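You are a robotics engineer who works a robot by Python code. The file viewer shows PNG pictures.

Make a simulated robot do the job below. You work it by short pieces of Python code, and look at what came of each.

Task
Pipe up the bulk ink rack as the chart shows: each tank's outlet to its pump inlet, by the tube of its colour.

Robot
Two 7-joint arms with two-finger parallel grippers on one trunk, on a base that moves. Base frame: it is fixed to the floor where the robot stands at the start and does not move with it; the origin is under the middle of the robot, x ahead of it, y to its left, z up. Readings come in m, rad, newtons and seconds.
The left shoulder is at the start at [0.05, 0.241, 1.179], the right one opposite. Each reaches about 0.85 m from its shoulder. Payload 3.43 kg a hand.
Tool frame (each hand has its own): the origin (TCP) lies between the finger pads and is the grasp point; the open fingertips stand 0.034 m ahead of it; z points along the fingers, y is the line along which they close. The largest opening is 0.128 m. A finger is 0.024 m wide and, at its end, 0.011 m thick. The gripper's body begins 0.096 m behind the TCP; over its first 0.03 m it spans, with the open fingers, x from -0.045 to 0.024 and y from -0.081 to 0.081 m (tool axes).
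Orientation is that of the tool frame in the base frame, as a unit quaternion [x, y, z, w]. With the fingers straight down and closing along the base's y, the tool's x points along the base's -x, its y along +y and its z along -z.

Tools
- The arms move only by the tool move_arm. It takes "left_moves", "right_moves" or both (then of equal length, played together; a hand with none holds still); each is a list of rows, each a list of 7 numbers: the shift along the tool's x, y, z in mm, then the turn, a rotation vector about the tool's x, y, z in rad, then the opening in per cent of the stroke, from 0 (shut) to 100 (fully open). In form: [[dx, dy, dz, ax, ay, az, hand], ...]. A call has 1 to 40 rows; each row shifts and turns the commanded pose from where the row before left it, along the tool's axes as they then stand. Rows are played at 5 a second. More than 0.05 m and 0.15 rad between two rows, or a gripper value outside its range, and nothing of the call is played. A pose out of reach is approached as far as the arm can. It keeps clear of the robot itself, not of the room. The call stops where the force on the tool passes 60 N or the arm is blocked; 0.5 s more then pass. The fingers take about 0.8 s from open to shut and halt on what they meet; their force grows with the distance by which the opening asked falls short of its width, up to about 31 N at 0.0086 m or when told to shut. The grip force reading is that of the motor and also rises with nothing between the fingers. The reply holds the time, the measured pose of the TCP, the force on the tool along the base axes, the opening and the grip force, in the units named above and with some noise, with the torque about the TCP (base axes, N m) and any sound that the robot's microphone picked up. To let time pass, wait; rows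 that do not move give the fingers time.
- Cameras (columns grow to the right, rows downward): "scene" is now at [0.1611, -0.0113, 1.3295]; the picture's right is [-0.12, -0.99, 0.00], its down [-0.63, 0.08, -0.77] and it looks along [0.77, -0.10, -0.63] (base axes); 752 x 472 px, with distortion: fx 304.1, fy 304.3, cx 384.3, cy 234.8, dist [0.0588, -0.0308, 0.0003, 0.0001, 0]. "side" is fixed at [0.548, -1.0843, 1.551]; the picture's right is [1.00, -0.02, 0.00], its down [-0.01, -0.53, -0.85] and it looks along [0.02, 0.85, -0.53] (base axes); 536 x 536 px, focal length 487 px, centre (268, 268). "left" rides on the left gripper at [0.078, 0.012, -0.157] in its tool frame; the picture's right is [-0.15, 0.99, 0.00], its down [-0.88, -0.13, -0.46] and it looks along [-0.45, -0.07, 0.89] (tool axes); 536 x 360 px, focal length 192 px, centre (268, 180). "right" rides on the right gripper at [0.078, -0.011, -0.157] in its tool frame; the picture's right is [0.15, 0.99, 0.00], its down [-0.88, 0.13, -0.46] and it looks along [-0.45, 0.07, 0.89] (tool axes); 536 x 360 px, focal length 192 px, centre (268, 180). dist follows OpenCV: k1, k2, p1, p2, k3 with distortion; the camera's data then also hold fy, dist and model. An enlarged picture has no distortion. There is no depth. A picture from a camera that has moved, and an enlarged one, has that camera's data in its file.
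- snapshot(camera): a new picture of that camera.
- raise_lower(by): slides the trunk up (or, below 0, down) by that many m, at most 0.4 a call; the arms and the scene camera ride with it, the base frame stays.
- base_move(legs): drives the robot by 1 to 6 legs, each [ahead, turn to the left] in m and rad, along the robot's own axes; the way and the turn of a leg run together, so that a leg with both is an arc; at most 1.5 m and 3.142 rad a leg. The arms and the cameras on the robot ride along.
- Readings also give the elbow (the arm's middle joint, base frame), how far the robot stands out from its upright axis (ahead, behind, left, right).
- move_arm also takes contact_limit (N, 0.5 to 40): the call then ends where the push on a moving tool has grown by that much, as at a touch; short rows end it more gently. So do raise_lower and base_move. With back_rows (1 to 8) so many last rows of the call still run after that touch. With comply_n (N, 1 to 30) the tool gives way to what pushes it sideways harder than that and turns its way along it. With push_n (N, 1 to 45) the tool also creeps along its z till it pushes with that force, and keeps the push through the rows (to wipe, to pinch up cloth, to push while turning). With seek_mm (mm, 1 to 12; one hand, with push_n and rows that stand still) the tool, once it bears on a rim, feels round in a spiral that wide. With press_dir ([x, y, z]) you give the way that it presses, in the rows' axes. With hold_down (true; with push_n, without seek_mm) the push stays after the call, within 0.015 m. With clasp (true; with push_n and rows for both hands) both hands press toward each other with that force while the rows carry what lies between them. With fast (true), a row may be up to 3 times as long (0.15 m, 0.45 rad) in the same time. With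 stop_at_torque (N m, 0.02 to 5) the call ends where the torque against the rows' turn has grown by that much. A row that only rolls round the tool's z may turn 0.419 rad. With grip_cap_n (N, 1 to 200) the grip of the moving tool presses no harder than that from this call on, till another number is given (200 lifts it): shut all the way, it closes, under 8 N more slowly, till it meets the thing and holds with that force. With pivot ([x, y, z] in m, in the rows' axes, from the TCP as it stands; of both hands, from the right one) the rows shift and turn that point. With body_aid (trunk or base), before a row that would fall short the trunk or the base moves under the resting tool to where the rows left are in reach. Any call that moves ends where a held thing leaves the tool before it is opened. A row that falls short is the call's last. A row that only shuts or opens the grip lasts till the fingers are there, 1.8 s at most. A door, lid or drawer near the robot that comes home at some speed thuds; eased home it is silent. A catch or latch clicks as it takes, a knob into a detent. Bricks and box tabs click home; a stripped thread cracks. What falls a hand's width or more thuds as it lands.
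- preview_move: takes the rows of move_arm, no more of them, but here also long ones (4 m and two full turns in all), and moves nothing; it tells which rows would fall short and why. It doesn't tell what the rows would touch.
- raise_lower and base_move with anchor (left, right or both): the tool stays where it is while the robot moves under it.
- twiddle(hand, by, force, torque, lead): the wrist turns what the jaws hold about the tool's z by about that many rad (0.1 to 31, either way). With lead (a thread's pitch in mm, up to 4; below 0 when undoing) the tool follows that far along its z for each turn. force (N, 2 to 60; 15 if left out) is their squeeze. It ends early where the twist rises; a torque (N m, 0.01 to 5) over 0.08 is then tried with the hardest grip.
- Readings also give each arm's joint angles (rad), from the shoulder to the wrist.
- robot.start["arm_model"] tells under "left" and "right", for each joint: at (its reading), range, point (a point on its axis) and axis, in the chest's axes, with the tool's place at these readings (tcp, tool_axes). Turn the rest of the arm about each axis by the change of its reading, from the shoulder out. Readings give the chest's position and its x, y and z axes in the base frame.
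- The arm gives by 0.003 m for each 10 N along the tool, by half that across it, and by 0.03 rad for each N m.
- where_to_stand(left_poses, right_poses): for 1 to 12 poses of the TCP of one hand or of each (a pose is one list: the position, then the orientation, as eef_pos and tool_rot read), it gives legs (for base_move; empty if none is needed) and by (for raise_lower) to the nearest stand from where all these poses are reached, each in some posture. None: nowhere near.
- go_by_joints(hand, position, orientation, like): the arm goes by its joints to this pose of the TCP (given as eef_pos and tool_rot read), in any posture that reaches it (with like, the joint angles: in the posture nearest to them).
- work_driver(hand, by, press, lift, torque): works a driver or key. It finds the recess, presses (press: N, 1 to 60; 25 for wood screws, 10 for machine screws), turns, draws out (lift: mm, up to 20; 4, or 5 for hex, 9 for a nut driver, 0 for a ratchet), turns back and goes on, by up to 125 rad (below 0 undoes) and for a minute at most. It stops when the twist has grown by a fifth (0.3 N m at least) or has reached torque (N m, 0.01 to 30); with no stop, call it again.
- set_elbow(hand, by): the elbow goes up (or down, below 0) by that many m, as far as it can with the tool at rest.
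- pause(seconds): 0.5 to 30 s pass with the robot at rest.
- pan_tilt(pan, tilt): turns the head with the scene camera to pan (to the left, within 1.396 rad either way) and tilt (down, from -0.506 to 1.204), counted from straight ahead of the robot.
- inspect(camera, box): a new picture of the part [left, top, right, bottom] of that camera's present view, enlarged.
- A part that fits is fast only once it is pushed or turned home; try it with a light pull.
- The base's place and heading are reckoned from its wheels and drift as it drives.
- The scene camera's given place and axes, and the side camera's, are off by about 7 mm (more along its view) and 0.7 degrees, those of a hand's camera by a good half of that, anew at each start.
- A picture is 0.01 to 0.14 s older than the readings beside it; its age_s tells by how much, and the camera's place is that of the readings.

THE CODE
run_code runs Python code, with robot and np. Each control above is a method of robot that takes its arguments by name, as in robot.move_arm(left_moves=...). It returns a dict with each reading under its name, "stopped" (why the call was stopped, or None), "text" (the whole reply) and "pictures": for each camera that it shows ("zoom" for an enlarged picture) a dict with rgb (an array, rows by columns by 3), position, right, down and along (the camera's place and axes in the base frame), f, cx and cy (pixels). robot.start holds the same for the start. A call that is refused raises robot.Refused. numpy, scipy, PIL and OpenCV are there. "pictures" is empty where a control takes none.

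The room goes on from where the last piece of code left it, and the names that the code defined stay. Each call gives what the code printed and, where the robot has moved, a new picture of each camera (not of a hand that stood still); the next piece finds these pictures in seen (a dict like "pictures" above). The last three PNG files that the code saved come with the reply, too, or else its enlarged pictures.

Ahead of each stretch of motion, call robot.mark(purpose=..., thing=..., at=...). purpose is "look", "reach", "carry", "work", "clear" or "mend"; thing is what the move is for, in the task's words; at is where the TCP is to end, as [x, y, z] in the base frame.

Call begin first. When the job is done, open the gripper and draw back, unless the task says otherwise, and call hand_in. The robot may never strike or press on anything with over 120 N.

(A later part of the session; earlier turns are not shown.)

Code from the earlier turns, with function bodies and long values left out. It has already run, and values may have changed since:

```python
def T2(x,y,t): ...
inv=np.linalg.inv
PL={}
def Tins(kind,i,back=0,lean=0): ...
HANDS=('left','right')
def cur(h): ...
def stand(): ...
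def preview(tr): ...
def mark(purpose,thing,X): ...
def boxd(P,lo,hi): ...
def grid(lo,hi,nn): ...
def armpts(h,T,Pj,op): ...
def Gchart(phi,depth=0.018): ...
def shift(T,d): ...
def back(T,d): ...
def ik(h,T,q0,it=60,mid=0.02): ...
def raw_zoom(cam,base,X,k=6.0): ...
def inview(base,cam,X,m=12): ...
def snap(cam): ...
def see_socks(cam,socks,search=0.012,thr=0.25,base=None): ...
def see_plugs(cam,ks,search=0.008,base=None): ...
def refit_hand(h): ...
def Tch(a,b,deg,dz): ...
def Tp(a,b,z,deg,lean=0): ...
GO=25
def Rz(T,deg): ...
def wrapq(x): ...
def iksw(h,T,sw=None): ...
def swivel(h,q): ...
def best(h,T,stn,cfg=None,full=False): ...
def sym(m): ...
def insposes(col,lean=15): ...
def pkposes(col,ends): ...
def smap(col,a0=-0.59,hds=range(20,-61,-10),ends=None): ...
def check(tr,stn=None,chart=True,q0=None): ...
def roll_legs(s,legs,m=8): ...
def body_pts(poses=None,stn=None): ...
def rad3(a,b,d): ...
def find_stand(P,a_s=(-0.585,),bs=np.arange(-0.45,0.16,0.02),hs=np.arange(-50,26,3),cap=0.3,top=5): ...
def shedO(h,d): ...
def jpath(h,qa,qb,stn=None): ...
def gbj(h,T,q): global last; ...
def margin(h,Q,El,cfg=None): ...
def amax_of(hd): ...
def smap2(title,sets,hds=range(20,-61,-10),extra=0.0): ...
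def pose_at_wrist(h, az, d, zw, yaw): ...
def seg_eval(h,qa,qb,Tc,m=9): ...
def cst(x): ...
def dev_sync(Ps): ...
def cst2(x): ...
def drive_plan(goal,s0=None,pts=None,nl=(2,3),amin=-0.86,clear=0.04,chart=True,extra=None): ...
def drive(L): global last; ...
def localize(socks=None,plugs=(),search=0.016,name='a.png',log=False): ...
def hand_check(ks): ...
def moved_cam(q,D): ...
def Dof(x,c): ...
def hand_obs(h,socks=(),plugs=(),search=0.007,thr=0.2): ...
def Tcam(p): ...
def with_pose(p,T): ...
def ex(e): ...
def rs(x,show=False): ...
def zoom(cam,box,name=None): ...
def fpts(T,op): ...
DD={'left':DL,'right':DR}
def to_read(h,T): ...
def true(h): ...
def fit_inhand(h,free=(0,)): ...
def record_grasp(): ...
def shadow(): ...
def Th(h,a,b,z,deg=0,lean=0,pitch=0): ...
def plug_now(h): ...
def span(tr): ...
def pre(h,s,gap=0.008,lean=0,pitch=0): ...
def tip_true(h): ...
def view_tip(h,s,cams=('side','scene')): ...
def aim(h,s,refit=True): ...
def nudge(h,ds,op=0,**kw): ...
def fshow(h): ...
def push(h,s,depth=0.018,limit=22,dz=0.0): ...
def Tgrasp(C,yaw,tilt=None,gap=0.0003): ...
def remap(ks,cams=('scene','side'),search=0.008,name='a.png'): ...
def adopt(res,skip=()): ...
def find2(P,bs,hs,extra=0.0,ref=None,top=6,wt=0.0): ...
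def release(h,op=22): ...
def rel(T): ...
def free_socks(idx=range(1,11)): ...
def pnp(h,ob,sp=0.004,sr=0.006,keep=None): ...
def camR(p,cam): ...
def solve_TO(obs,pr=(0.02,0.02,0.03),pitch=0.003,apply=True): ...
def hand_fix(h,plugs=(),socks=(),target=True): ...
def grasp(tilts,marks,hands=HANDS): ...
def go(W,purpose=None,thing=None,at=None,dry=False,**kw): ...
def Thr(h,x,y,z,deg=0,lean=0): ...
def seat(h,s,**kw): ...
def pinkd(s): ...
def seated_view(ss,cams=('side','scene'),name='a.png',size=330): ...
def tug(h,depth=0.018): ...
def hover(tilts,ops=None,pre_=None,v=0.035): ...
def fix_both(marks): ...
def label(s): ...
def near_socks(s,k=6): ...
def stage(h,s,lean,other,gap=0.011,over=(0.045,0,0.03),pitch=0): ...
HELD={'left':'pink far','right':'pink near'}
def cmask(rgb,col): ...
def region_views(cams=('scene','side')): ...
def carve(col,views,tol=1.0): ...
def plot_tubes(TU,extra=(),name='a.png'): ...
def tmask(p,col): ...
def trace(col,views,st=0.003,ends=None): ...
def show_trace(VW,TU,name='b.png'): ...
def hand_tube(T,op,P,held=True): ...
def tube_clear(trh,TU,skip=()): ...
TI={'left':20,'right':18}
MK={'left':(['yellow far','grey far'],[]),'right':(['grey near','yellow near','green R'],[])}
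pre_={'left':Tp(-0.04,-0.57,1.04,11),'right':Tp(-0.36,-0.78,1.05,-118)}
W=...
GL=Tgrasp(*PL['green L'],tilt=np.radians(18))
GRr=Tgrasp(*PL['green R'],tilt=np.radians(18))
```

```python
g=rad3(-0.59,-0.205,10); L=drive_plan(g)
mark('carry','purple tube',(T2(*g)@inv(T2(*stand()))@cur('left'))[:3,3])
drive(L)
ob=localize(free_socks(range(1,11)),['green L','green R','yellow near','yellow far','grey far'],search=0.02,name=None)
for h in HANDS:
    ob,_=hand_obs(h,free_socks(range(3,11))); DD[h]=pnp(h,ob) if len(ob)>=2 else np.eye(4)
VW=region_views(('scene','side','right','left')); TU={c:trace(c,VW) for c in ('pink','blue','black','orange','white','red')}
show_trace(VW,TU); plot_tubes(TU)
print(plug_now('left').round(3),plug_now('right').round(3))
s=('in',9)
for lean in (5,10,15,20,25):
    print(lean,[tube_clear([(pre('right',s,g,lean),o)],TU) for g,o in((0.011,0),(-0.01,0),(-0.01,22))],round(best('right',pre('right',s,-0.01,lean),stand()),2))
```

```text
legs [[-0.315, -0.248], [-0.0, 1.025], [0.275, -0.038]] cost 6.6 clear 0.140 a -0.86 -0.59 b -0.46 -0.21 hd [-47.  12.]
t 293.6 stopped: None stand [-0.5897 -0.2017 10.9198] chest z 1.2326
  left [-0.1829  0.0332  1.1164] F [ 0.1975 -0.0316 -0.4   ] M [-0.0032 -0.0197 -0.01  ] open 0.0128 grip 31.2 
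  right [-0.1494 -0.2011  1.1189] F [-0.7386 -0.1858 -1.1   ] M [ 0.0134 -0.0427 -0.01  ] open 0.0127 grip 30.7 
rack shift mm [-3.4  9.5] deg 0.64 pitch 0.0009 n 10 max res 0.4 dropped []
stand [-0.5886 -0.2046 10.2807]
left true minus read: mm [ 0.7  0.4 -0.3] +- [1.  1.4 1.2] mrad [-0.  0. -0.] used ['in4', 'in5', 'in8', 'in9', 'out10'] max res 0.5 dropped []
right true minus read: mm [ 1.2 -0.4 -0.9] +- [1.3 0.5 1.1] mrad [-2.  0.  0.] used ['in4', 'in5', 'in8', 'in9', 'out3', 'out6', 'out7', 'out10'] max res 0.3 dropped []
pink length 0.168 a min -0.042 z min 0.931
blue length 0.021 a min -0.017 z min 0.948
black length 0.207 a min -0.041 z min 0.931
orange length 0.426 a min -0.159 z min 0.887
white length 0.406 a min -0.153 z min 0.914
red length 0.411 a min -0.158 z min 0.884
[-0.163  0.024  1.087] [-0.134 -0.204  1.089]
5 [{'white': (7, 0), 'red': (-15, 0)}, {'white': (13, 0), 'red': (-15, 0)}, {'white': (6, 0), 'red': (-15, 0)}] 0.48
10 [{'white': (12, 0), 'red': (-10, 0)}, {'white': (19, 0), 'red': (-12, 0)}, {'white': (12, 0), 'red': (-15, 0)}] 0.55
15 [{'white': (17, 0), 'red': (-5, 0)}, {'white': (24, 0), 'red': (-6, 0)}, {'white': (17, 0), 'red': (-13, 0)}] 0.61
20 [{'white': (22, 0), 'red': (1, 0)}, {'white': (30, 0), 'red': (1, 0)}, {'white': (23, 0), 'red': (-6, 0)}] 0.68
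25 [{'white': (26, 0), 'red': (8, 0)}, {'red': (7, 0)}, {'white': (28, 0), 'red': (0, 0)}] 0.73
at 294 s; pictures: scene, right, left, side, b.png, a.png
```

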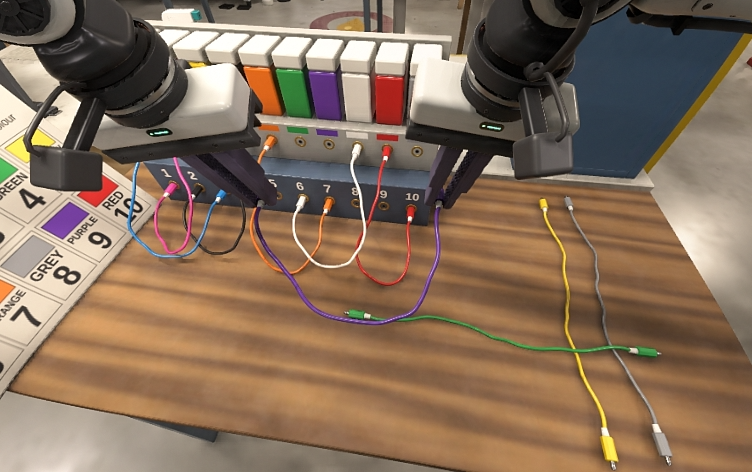

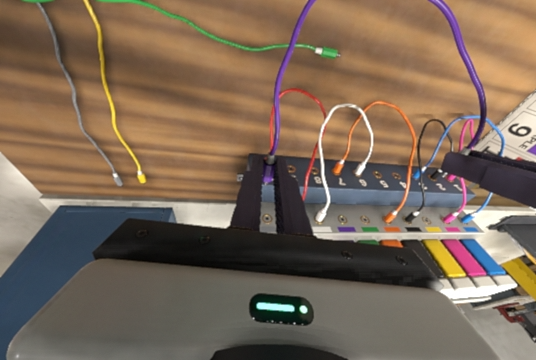

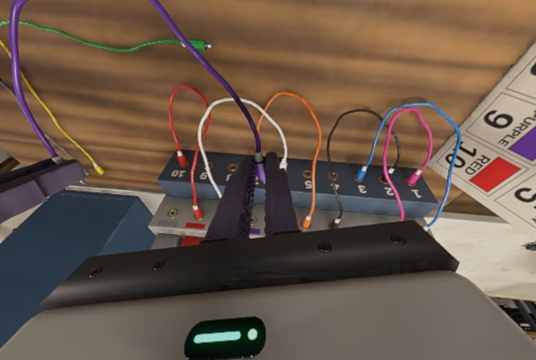

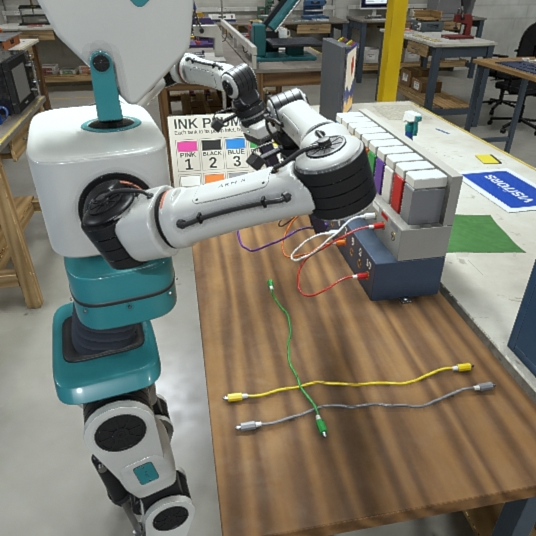

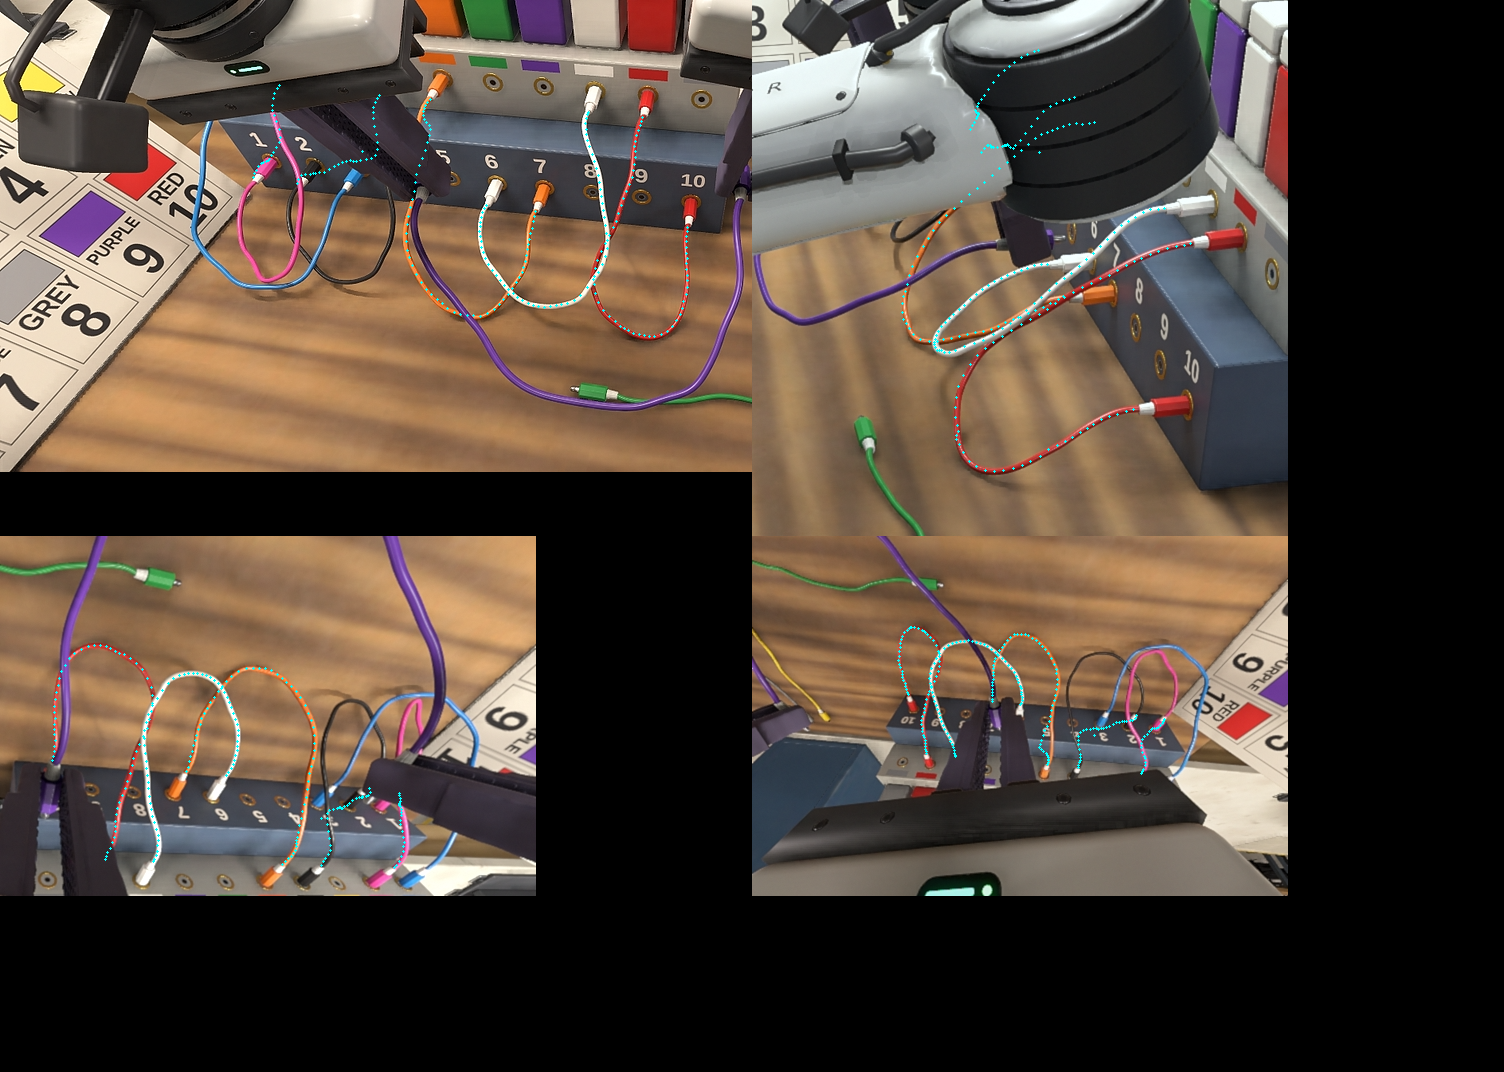

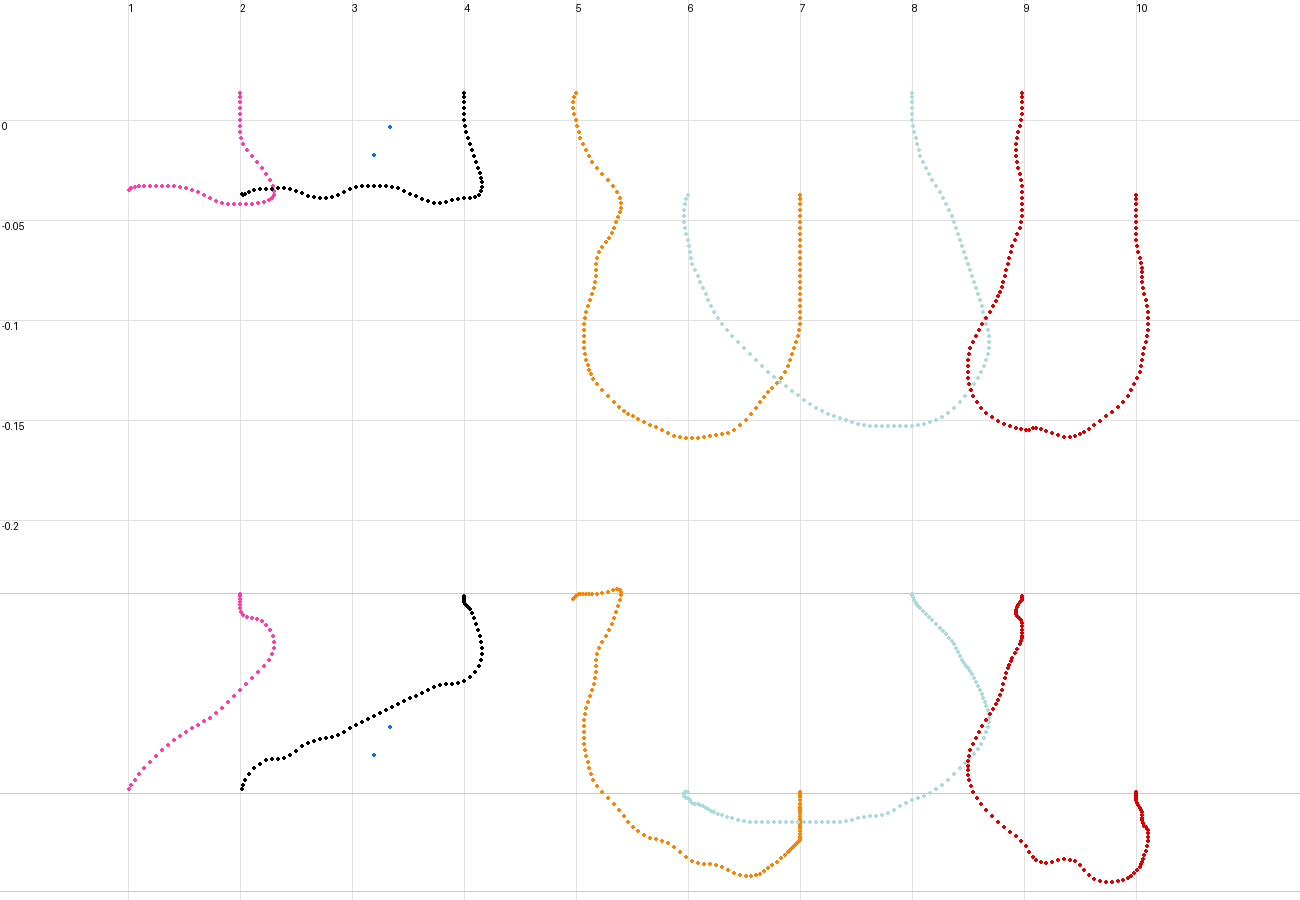

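```python
TU={c:TU[c] for c in ('white','red','orange')}
other=[(Th('right',-0.12,-0.2,1.08,1,12),0),(Th('right',-0.11,-0.195,1.07,0,15),0)]
stage('left',('out',7),-8,other,over=(0.05,0.005,0.025))
```

```text
left 8 rows; margin 0.39 at 0, end 0.61; jump 0.14 q [ 1.77  0.45 -1.74  1.33  1.64 -1.18  0.73] sw 100 {'upper': (0.031, 8, 154), 'tanks': (0.042, 8, 154)}
right 8 rows; margin 0.46 at 0, end 0.46; jump 0.03 q [ 1.92  0.66 -1.68  2.04 -1.59  1.29 -1.52] sw 100 {}
arm-arm 0.124 at 2
boot to boot max 0.236 at 8, end 0.236
preview 8 rows: every row is in reach
t 296.2 stopped: None stand [-0.589  -0.1989 10.1088] chest z 1.2293
  left [-0.0024  0.0043  1.0607] F [-0.4618 -0.3268 -1.6   ] M [-0.0099  0.0017  0.02  ] open 0.0128 grip 30.6 q [ 1.8   0.45 -1.77  1.34  1.67 -1.17  0.73] elbow [-0.326  0.21   1.292]
  right [-0.1246 -0.2031  1.0997] F [-0.4618 -0.3268 -0.4   ] M [ 0.0048 -0.0313 -0.01  ] open 0.0127 grip 31.7 q [ 1.89  0.66 -1.63  2.03 -1.59  1.32 -1.52] elbow [-0.224 -0.558  1.306]
left true minus read: mm [ 3.1  0.5 -0.4] +- [0.3 0.4 0.3] mrad [-1.  2.  1.] used ['out3', 'out6', 'out10', 'in4', 'in5', 'in8'] max res 0.2 dropped []
left tip minus socket mm [-10.8   0.6   2. ] axis [ 1.     0.002 -0.001]
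at 296 s; pictures: scene, right, left, side, a.png
```

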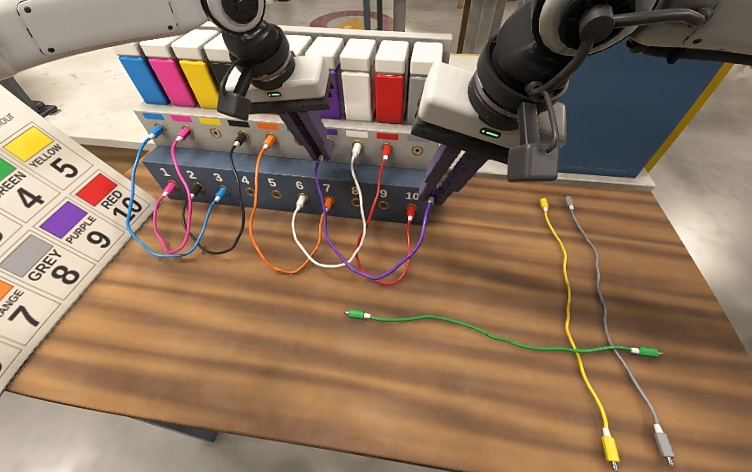

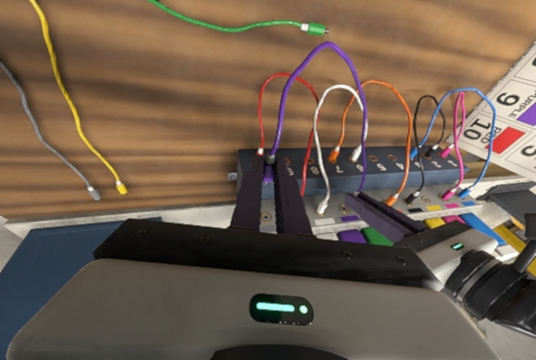

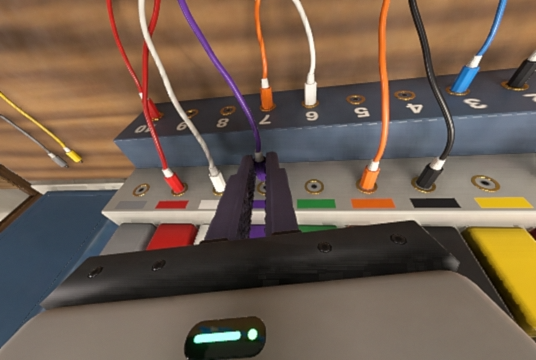

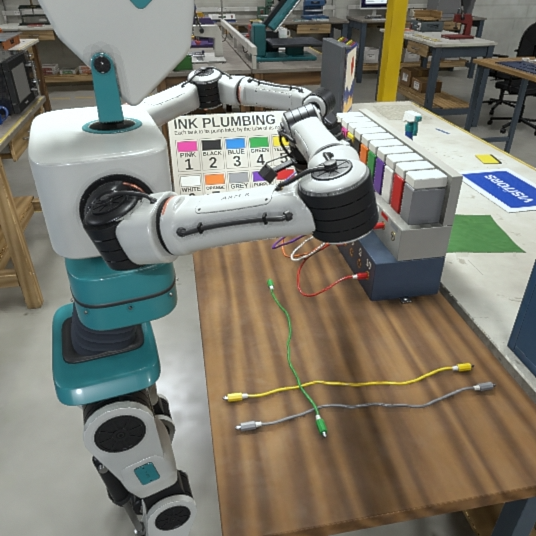

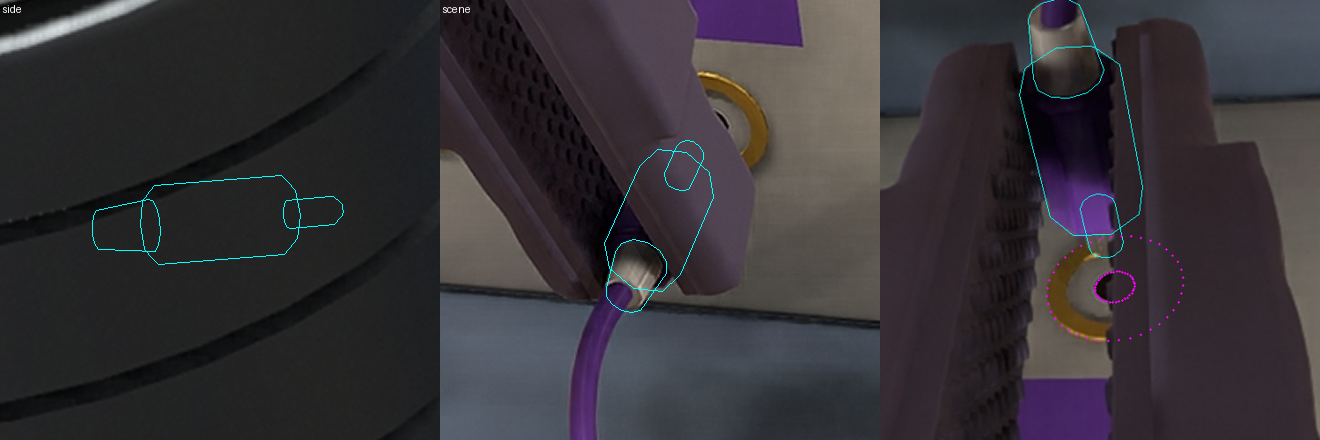

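```python
seat('left',('out',7),depth=0.0185)
T=cur('left'); s=('in',9); lean=22
other=[(back(T,0.075),22),(Thr('left',0.50,0.17,1.10,20,-4),GO),(Thr('left',0.44,0.17,1.08,50,0),GO)]
W={'right':[(Th('right',-0.093,-0.175,1.035,0,19),0),(shift(pre('right',s,0.033,lean),[0,-0.028,0.05]),0),(pre('right',s,0.011,lean),0)],'left':other}
tr=go(W,dry=True,v=0.032); tc=tube_clear(tr['right'],TU); print(tc); assert min(v[0] for v in tc.values())>0
go(W,'carry','purple tube plug to inlet 9',v=0.032); aim('right',s,False)
```

```text
t 298.4 None F [-19.4   1.4   2.1] tip [11.6 -0.3 -0.5] heard: snap
t 299.2 None F [ 1.1  2.8 -1.4] tip [11.9  1.1  0.3] heard: None
right 14 rows; margin 0.47 at 0, end 0.72; jump 0.06 q [ 1.53  0.45 -1.72  1.66 -1.91  1.   -1.58] sw 95 {'base': (0.031, 14, 154)}
left 14 rows; margin 0.30 at 13, end 0.35; jump 0.19 q [ 2.09  0.55 -1.82  1.97  1.72 -1.65  2.21] sw 110 {'upper': (0.013, 0, 166), 'tanks': (0.024, 0, 166)}
arm-arm 0.107 at 14
preview 14 rows: every row is in reach
{'white': (24, 14), 'red': (4, 14)}
right 14 rows; margin 0.47 at 0, end 0.72; jump 0.06 q [ 1.53  0.45 -1.72  1.66 -1.91  1.   -1.58] sw 95 {'base': (0.031, 14, 154)}
left 14 rows; margin 0.30 at 13, end 0.35; jump 0.19 q [ 2.09  0.55 -1.82  1.97  1.72 -1.65  2.21] sw 110 {'upper': (0.013, 0, 166), 'tanks': (0.024, 0, 166)}
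arm-arm 0.107 at 14
preview 14 rows: every row is in reach
t 303.7 stopped: None stand [-0.589  -0.1989 10.1088] chest z 1.2321
  left [-0.1945  0.0339  1.1096] F [0.7575 0.2761 0.7   ] M [ 0.0228 -0.0445  0.    ] open 0.0316 grip 0.2 q [ 2.12  0.55 -1.85  1.96  1.73 -1.62  2.21] elbow [-0.374  0.227  1.372]
  right [-0.0467 -0.1229  0.9544] F [-0.2619  0.2478 -0.1   ] M [0.   0.   0.02] open 0.0127 grip 31.1 q [ 1.56  0.44 -1.77  1.65 -1.89  0.96 -1.57] elbow [-0.192 -0.49   1.224]
right true minus read: mm [ 1.3 -1.1  0.1] +- [1.6 0.9 1.4] mrad [-1. -0.  1.] used ['in4', 'in5', 'in8'] max res 0.1 dropped []
right tip minus socket mm [-7.5 -0.6 -2.2] axis [1.    0.001 0.   ]
at 304 s; pictures: scene, right, left, side, a.png
```

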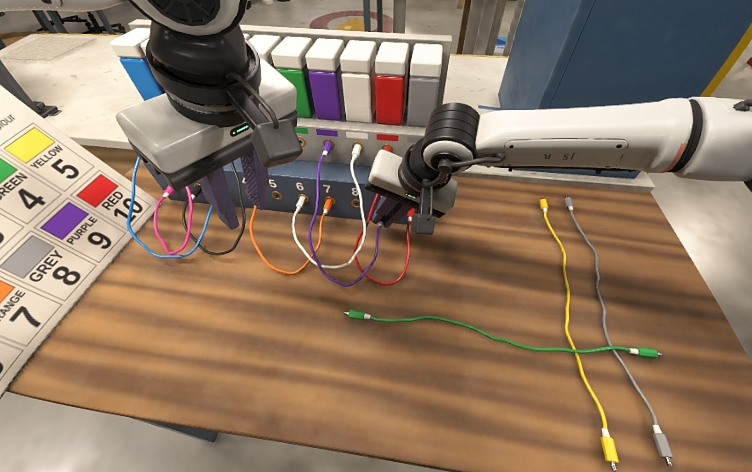

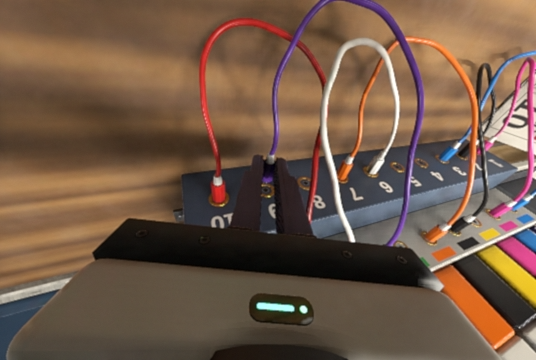

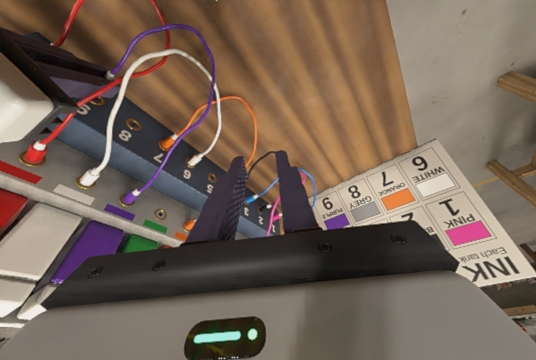

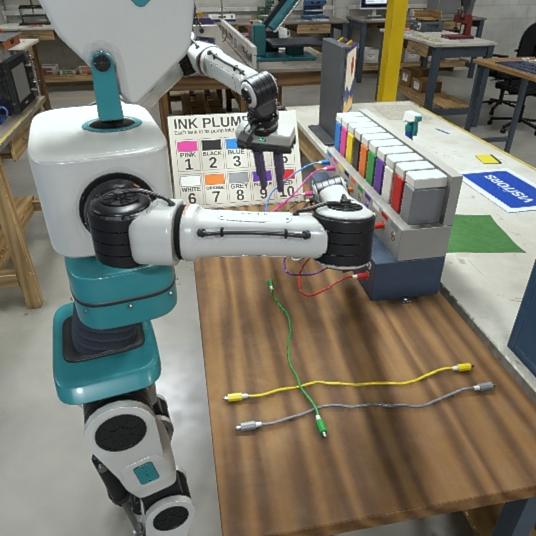

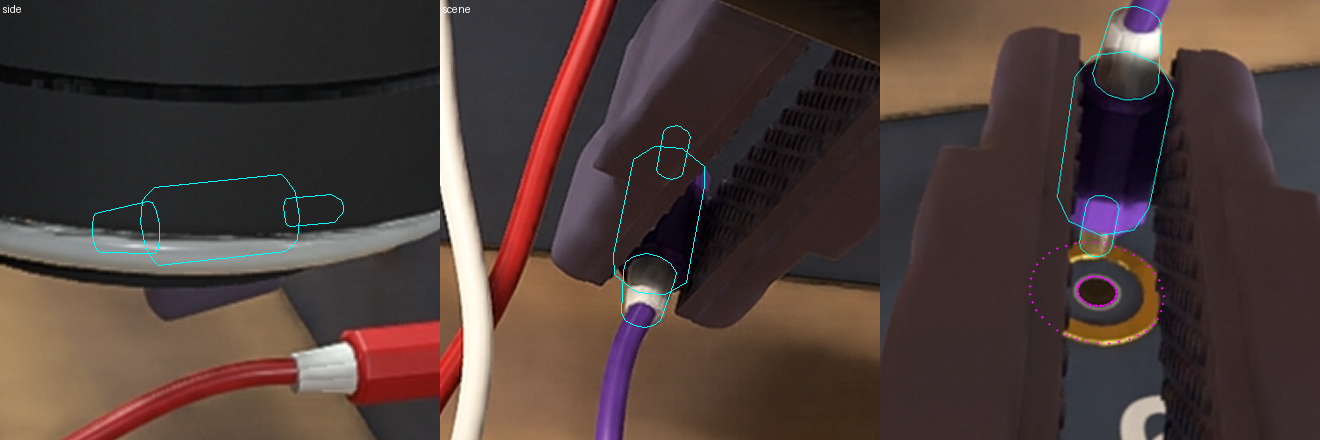

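```python
seat('right',('in',9),depth=0.0185)
T=cur('right')
W={'right':[(back(T,0.05),22),(back(T,0.10),22),(Thr('right',0.43,-0.17,1.05,-35,8),GO),(Thr('right',0.40,-0.30,1.04,-70,0),GO)]}
tr=go(W,dry=True); print(tube_clear(tr['right'],TU))
s0=stand()
for leg in ([-0.06,0.0],[-0.08,0],[-0.08,0.05],[-0.1,0.0],[-0.08,-0.05]):
    s2=roll_legs(s0,np.array([leg]),1)[-1]; r=best('left',GL,s2,full=True); print(leg,s2.round(3),round(r[0],2),r[1].round(2),round(best('right',GRr,s2),2))
R=find2([('left',Tins('in',4,0,np.radians(-9))),('right',Tins('out',6,0,np.radians(12)))],np.arange(-0.22,-0.04,0.02),[10,14,18,22,26],top=30)
```

```text
t 305.7 None F [-9.6 -2.3 -0.7] tip [11.4  0.9 -1.1] heard: snap
t 306.4 None F [ 3.7  1.8 -4.7] tip [11.5  0.9 -1.1] heard: None
right 14 rows; margin 0.29 at 12, end 0.35; jump 0.16 q [ 2.12  0.92 -1.98  2.15 -1.49  1.65 -0.77] sw 105 {'base': (0.01, 0, 158)}
preview 14 rows: every row is in reach
{'white': (24, 0), 'red': (-5, 0)}
[-0.06, 0.0] [-0.648 -0.209  0.176] 0.22 [ 1.43  0.06 -1.68  1.45  1.33 -1.73  2.78] 0.45
[-0.08, 0] [-0.668 -0.213  0.176] 0.28 [ 1.43  0.04 -1.68  1.37  1.32 -1.72  2.71] 0.49
[-0.08, 0.05] [-0.667 -0.215  0.226] 0.25 [ 1.43 -0.02 -1.68  1.31  1.32 -1.71  2.67] 0.44
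[-0.1, 0.0] [-0.687 -0.216  0.176] 0.29 [ 1.43  0.02 -1.67  1.27  1.31 -1.71  2.64] 0.51
[-0.08, -0.05] [-0.668 -0.211  0.126] 0.25 [ 1.43  0.11 -1.67  1.42  1.33 -1.73  2.75] 0.51
[(0.53, -0.592, -0.06, 14), (0.5, -0.6, -0.06, 18), (0.5, -0.6, -0.08, 18), (0.48, -0.6, -0.1, 18), (0.47, -0.592, -0.08, 14), (0.43, -0.583, -0.06, 10), (0.42, -0.6, -0.12, 18), (0.4, -0.592, -0.1, 14), (0.38, -0.607, -0.06, 22), (0.37, -0.607, -0.08, 22), (0.36, -0.583, -0.08, 10), (0.36, -0.607, -0.1, 22), (0.35, -0.6, -0.14, 18), (0.35, -0.607, -0.12, 22), (0.33, -0.607, -0.14, 22), (0.32, -0.592, -0.12, 14), (0.3, -0.607, -0.16, 22), (0.29, -0.583, -0.1, 10), (0.27, -0.6, -0.16, 18), (0.26, -0.607, -0.18, 22), (0.24, -0.592, -0.14, 14), (0.24, -0.614, -0.06, 26), (0.23, -0.614, -0.08, 26), (0.21, -0.583, -0.12, 10), (0.21, -0.614, -0.1, 26), (0.19, -0.614, -0.12, 26), (0.17, -0.6, -0.18, 18), (0.16, -0.607, -0.2, 22), (0.16, -0.614, -0.14, 26), (0.15, -0.592, -0.16, 14)]
at 307 s; pictures: scene, right, side
```

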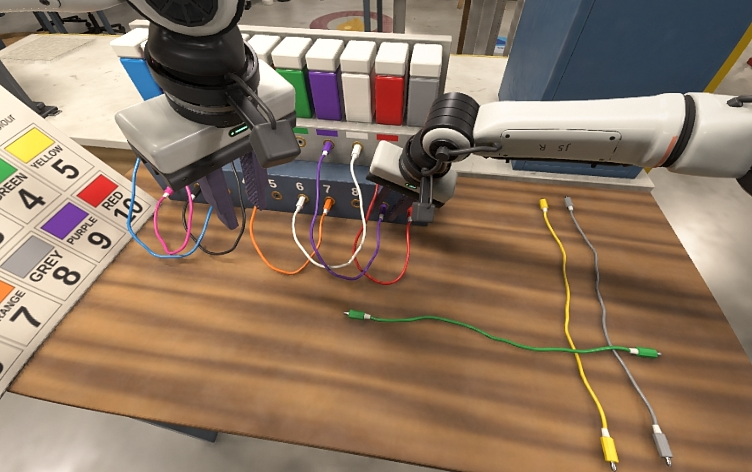

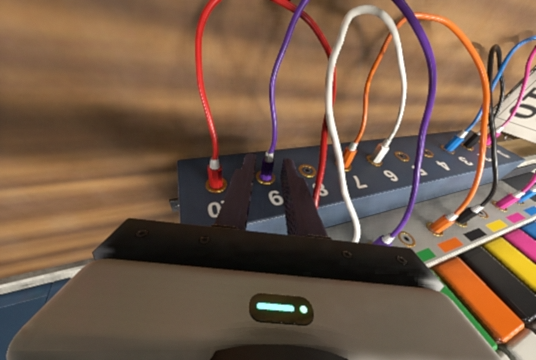

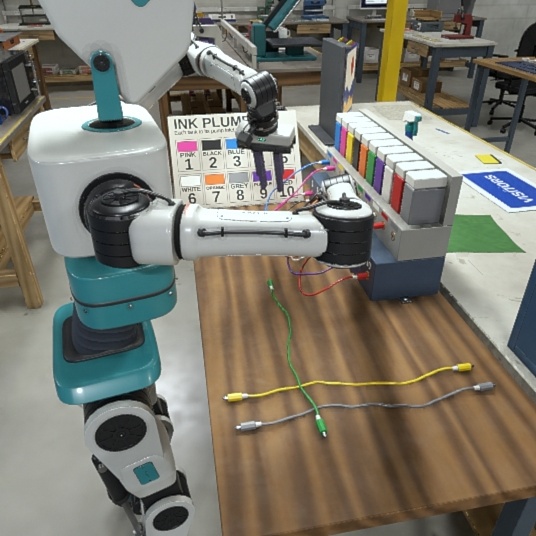

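```python
go(W,'clear','purple tube plug')
mark('reach','green tube',GL[:3,3])
drive([[-0.10,0.0]])
ob=localize(free_socks(range(1,11)),list(PL.keys()),name=None)
res=remap(['green L','green R','yellow near','yellow far','grey near','grey far'])
```

```text
right 14 rows; margin 0.29 at 12, end 0.35; jump 0.16 q [ 2.12  0.92 -1.98  2.15 -1.49  1.65 -0.77] sw 105 {'base': (0.01, 0, 158)}
preview 14 rows: every row is in reach
t 310.6 stopped: None stand [-0.589  -0.1989 10.1088] chest z 1.2324
  left [-0.1944  0.0342  1.1099] F [ 0.1101 -1.1349  0.5   ] M [-0.0197  0.0034 -0.03  ] open 0.0316 grip 0.1 q [ 2.12  0.55 -1.85  1.97  1.73 -1.62  2.2 ] elbow [-0.375  0.231  1.369]
  right [-0.1481 -0.41    1.0722] F [0.4111 0.0311 0.1   ] M [-0.0017 -0.0099 -0.01  ] open 0.0325 grip 0.0 q [ 1.98  0.95 -1.81  2.14 -1.54  1.75 -0.78] elbow [-0.274 -0.635  1.306]
t 312.2 stopped: None stand [-0.6887 -0.2206 10.2807] chest z 1.2338
  left [-0.292   0.0157  1.11  ] F [-0.2957  0.0506  0.    ] M [0.0115 0.0082 0.    ] open 0.0316 grip 0.1 
  right [-0.2491 -0.4307  1.0721] F [ 0.7717 -0.2336  0.3   ] M [-0.0231 -0.0163 -0.02  ] open 0.0325 grip 0.0 
rack shift mm [-0.3 -0.1] deg 0.01 pitch 0.0011 n 9 max res 0.4 dropped []
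stand [-0.6884 -0.2203 10.2683]
green L [('scene', [-0.5, -0.2], np.float64(0.5)), ('side', [-19.3, 1.3], np.float64(-8.5))]
green R [('scene', [-0.1, 0.1], np.float64(-0.6)), ('side', [0.1, -0.0], np.float64(-0.2))]
yellow near [('scene', [-0.1, 0.3], np.float64(-0.5)), ('side', [0.0, 0.1], np.float64(0.5))]
yellow far [('scene', [0.5, -0.1], np.float64(0.5)), ('side', [-0.1, -0.2], np.float64(-0.6))]
grey near [('scene', [-0.0, 0.1], np.float64(-1.2)), ('side', [0.0, 0.0], np.float64(0.0))]
grey far [('scene', [0.3, 0.1], np.float64(0.9)), ('side', [-0.3, 0.2], np.float64(-0.3))]
at 312 s; pictures: scene, right, left, side, a.png
```

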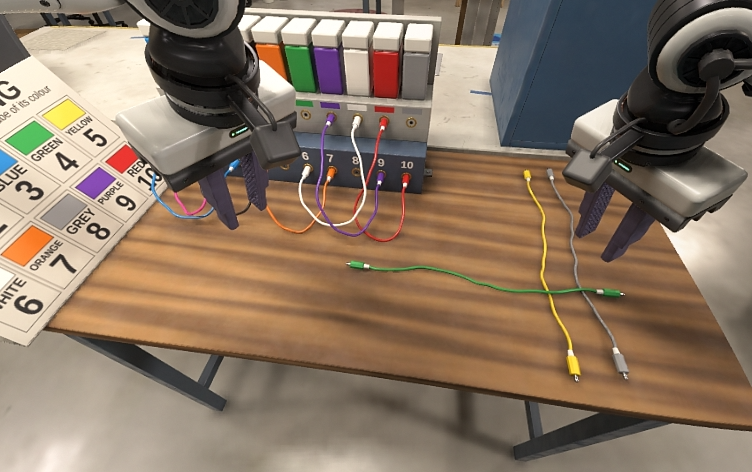

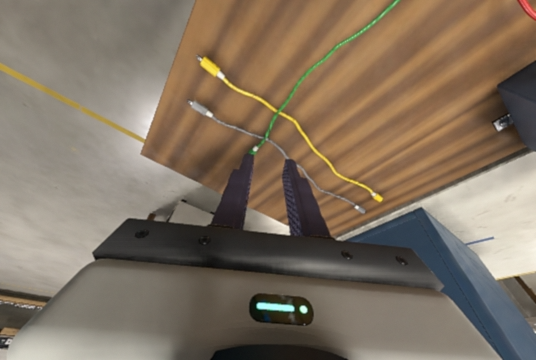

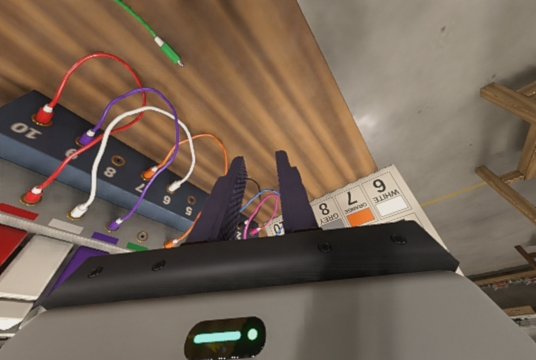

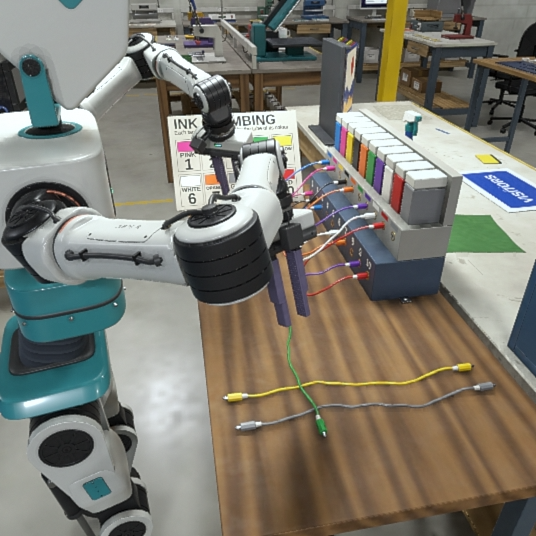

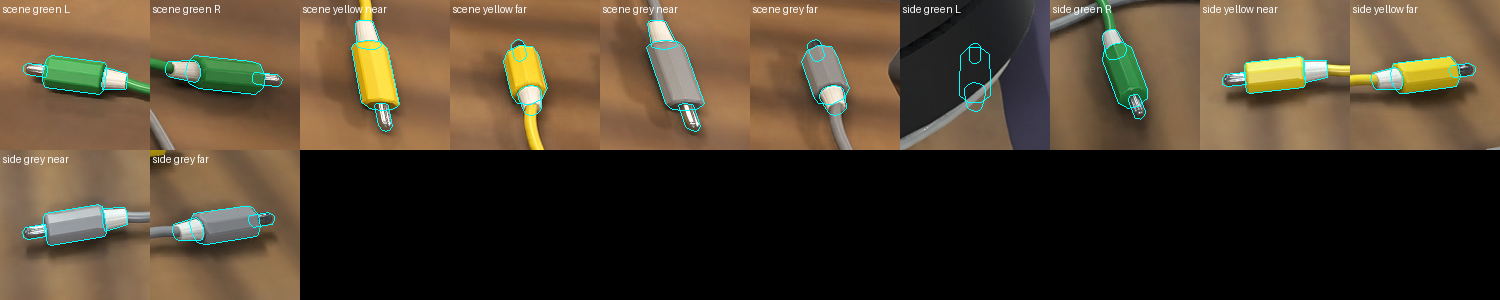

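```python
adopt(res,skip=[('green L','side')])
HELD.update(left='green L',right='green R'); TI={'left':18,'right':18}
MK={'left':([],[('in',8),('in',5),('out',10),('out',6),('in',4)]),'right':(['yellow near','grey near'],[])}
DD['left']=np.eye(4);DD['right']=np.eye(4)
hover(TI)
fix_both(MK)
```

```text
left 10 rows; margin 0.29 at 8, end 0.29; jump 0.11 q [ 1.57  0.02 -1.79  1.3   1.48 -1.64  2.67] sw 100 {}
right 10 rows; margin 0.34 at 2, end 0.48; jump 0.09 q [ 1.79  1.09 -2.06  1.92 -1.75  1.52 -0.57] sw 105 {}
arm-arm 0.114 at 10
preview 10 rows: every row is in reach
t 315.3 stopped: None stand [-0.6888 -0.2204 10.2683] chest z 1.2305
  left [-0.2191 -0.1109  0.9463] F [-0.5407  0.3971  0.3   ] M [-0.0034 -0.0197 -0.02  ] open 0.0316 grip 0.1 q [ 1.73 -0.02 -2.    1.32  1.7  -1.47  2.67] elbow [-0.373  0.053  1.274]
  right [-0.2153 -0.5291  0.9432] F [ 0.1802 -0.1324 -0.5   ] M [-0.0163  0.0231 -0.01  ] open 0.0325 grip 0.0 q [ 1.74  1.1  -1.98  1.91 -1.77  1.56 -0.59] elbow [-0.396 -0.683  1.248]
left true minus read: mm [ 0.3 -1.1 -1. ] +- [0.4 0.9 1.2] mrad [-0.  1. -1.] used ['in8', 'green L'] max res 0.0 dropped []
   green L seen minus map mm [ 0.  -0.1  0. ] deg -0.7
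right true minus read: mm [ 2.4 -0.2  0.4] +- [0.5 0.6 0.6] mrad [ 0. -0.  0.] used ['yellow near', 'grey near', 'green R'] max res 0.6 dropped []
   green R seen minus map mm [0.1 0.1 0. ] deg 0.6
at 315 s; pictures: scene, right, left, side, a.png
```

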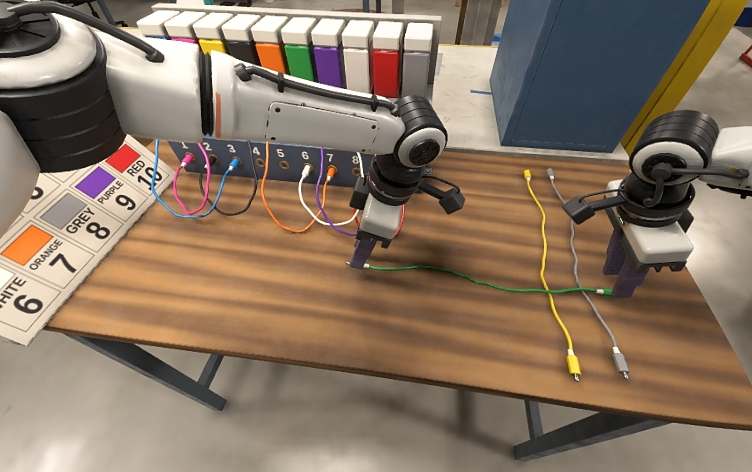

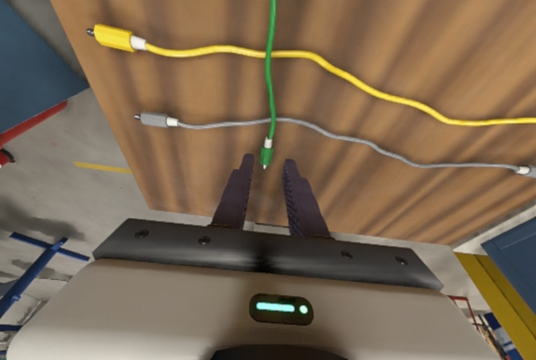

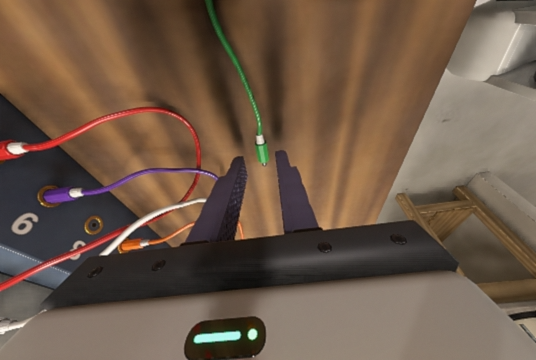

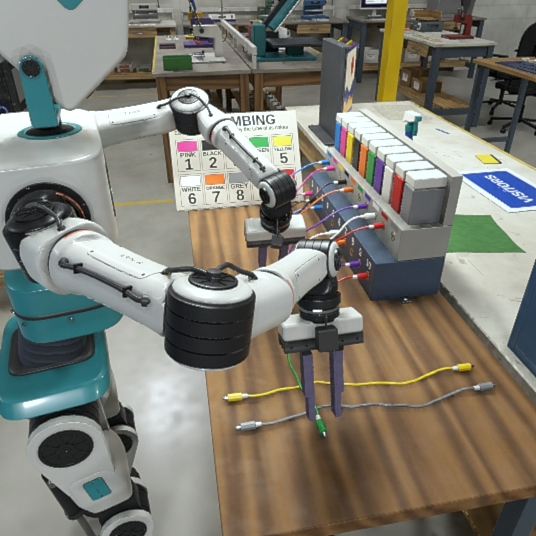

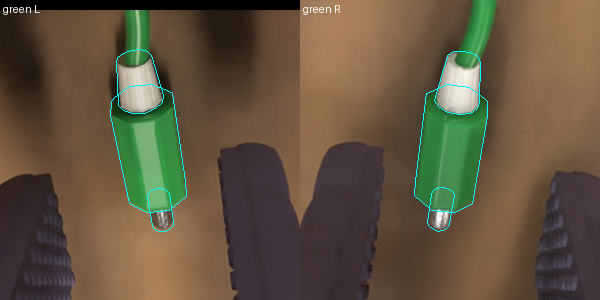

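```python
MK['left']=([],[])
grasp(TI,MK)
```

```text
plug seen minus map [-2.4  0.4  0. ]
   left wanted minus true mm [0.3 0.5 0.3]
right true minus read: mm [2.4 0.3 0.6] +- [0.7 0.7 1.2] mrad [0. 0. 0.] used ['yellow near', 'grey near'] max res 0.1 dropped []
   plug seen minus map [ 0.4 -0.2  0. ]
   right wanted minus true mm [ 0.6 -0.9 -1.2]
left in hand: along -0.3 side 0.0 up 0.0 mm, yaw 0.0 pitch 0.0 deg C [-4.4  0.  32.4]
   left opening 0.0129 grip 30.8 F [0.4, 0.0, 5.3] INH [-4.5  0.  32.6] front margin mm 5.4
right true minus read: mm [1.3 0.2 0.4] +- [0.7 0.7 1.2] mrad [-0. -0. -0.] used ['yellow near', 'grey near'] max res 0.1 dropped []
right in hand: along -0.1 side 0.0 up 0.0 mm, yaw 0.0 pitch 0.0 deg C [-3.7  0.  33.5]
   right opening 0.0126 grip 30.9 F [1.5, 1.3, 2.4] INH [-3.7  0.  33.5] front margin mm 4.9
at 318 s; pictures: scene, right, left, side, a.png
```

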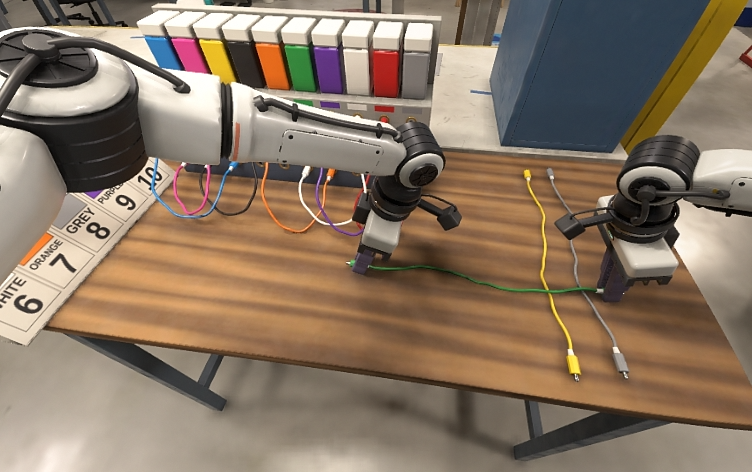

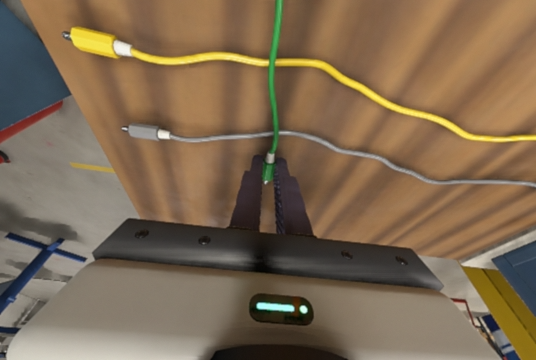

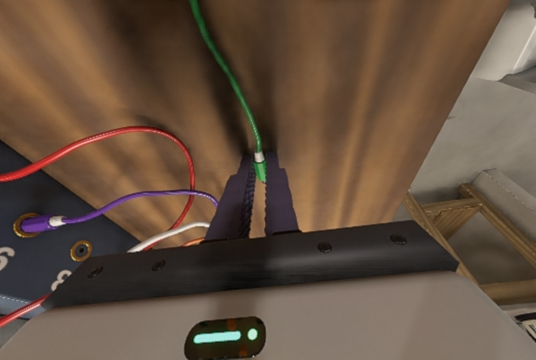

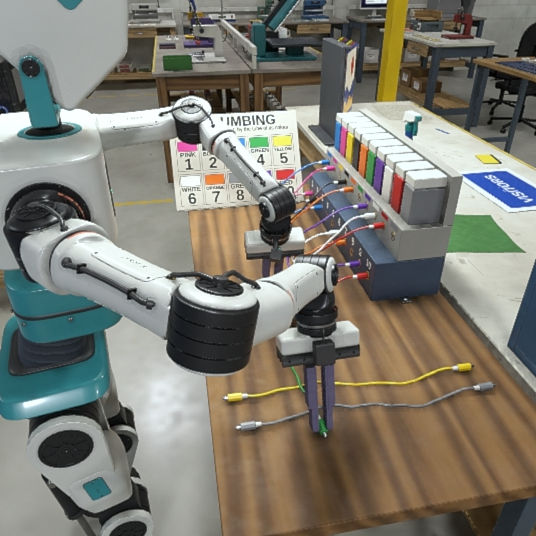

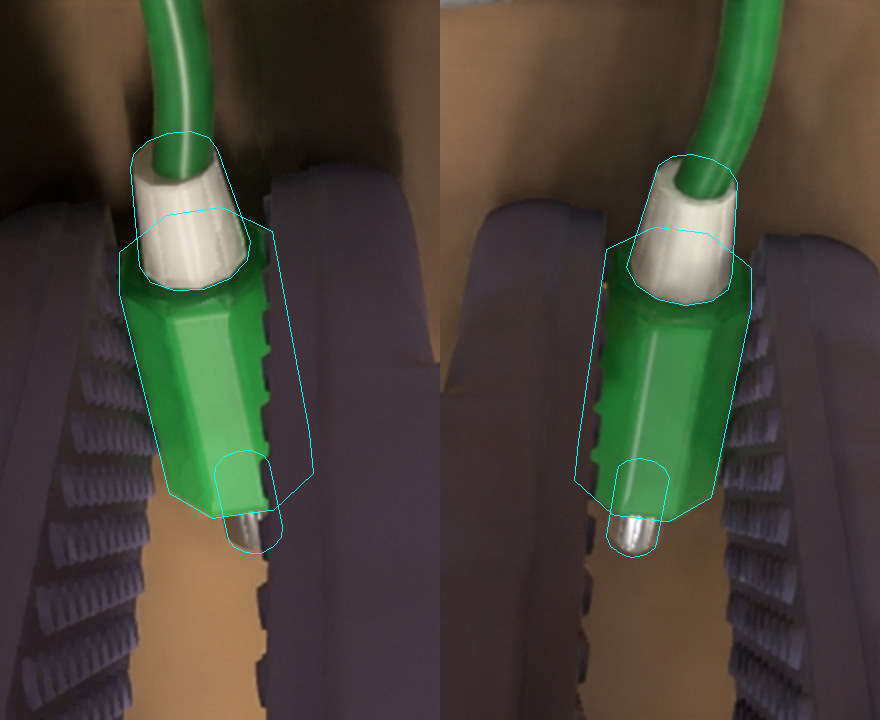

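```python
for k in ('green L','green R'): PL.pop(k)
W={'left':[(shift(cur('left'),[-0.002,-0.003,0.06]),0),(Th('left',-0.235,-0.075,1.03,50,-3),0),(Thr('left',0.47,0.15,1.09,-8,-8),0)],
   'right':[(shift(cur('right'),[0,0.006,0.06]),0),(Th('right',-0.215,-0.42,1.03,-52,3),0),(Thr('right',0.46,-0.08,1.09,-14,8),0)]}
go(W,'carry','green tube')
for g in [(-0.607,-0.15,21),(-0.605,-0.13,19),(-0.603,-0.11,18)]: L=drive_plan(rad3(*g))
```

```text
left 16 rows; margin 0.28 at 2, end 0.46; jump 0.20 q [ 2.17  0.84 -1.91  2.04  1.77 -1.22  1.04] sw 105 {}
right 16 rows; margin 0.37 at 9, end 0.51; jump 0.12 q [ 2.02  0.55 -1.7   1.99 -1.5   1.41 -1.44] sw 105 {}
arm-arm 0.063 at 7
boot to boot max 0.402 at 0, end 0.228
preview 16 rows: every row is in reach
t 321.3 stopped: None stand [-0.6888 -0.2204 10.2683] chest z 1.2328
  left [-0.2662  0.016   1.1168] F [ 0.1324  0.1802 -0.3   ] M [0.0115 0.0082 0.    ] open 0.0129 grip 31.1 q [ 2.02  0.86 -1.74  2.02  1.71 -1.32  1.05] elbow [-0.527  0.279  1.321]
  right [-0.2351 -0.2191  1.1182] F [ 0.1802 -0.1324  0.3   ] M [ 0.0048 -0.0313 -0.02  ] open 0.0126 grip 31.4 q [ 1.95  0.55 -1.62  1.98 -1.54  1.48 -1.43] elbow [-0.316 -0.549  1.333]
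legs [[-0.076, 0.295], [0.111, 0.198], [0.07, -0.306]] cost 3.9 clear 0.183 a -0.76 -0.607 b -0.24 -0.15 hd [10. 39.]
legs [[-0.09, 0.389], [0.153, 0.197], [0.055, -0.433]] cost 4.4 clear 0.174 a -0.77 -0.605 b -0.25 -0.13 hd [10. 44.]
legs [[-0.097, 0.464], [0.185, 0.193], [0.045, -0.523]] cost 4.8 clear 0.141 a -0.78 -0.603 b -0.26 -0.11 hd [10. 48.]
at 321 s; pictures: scene, right, left, side
```

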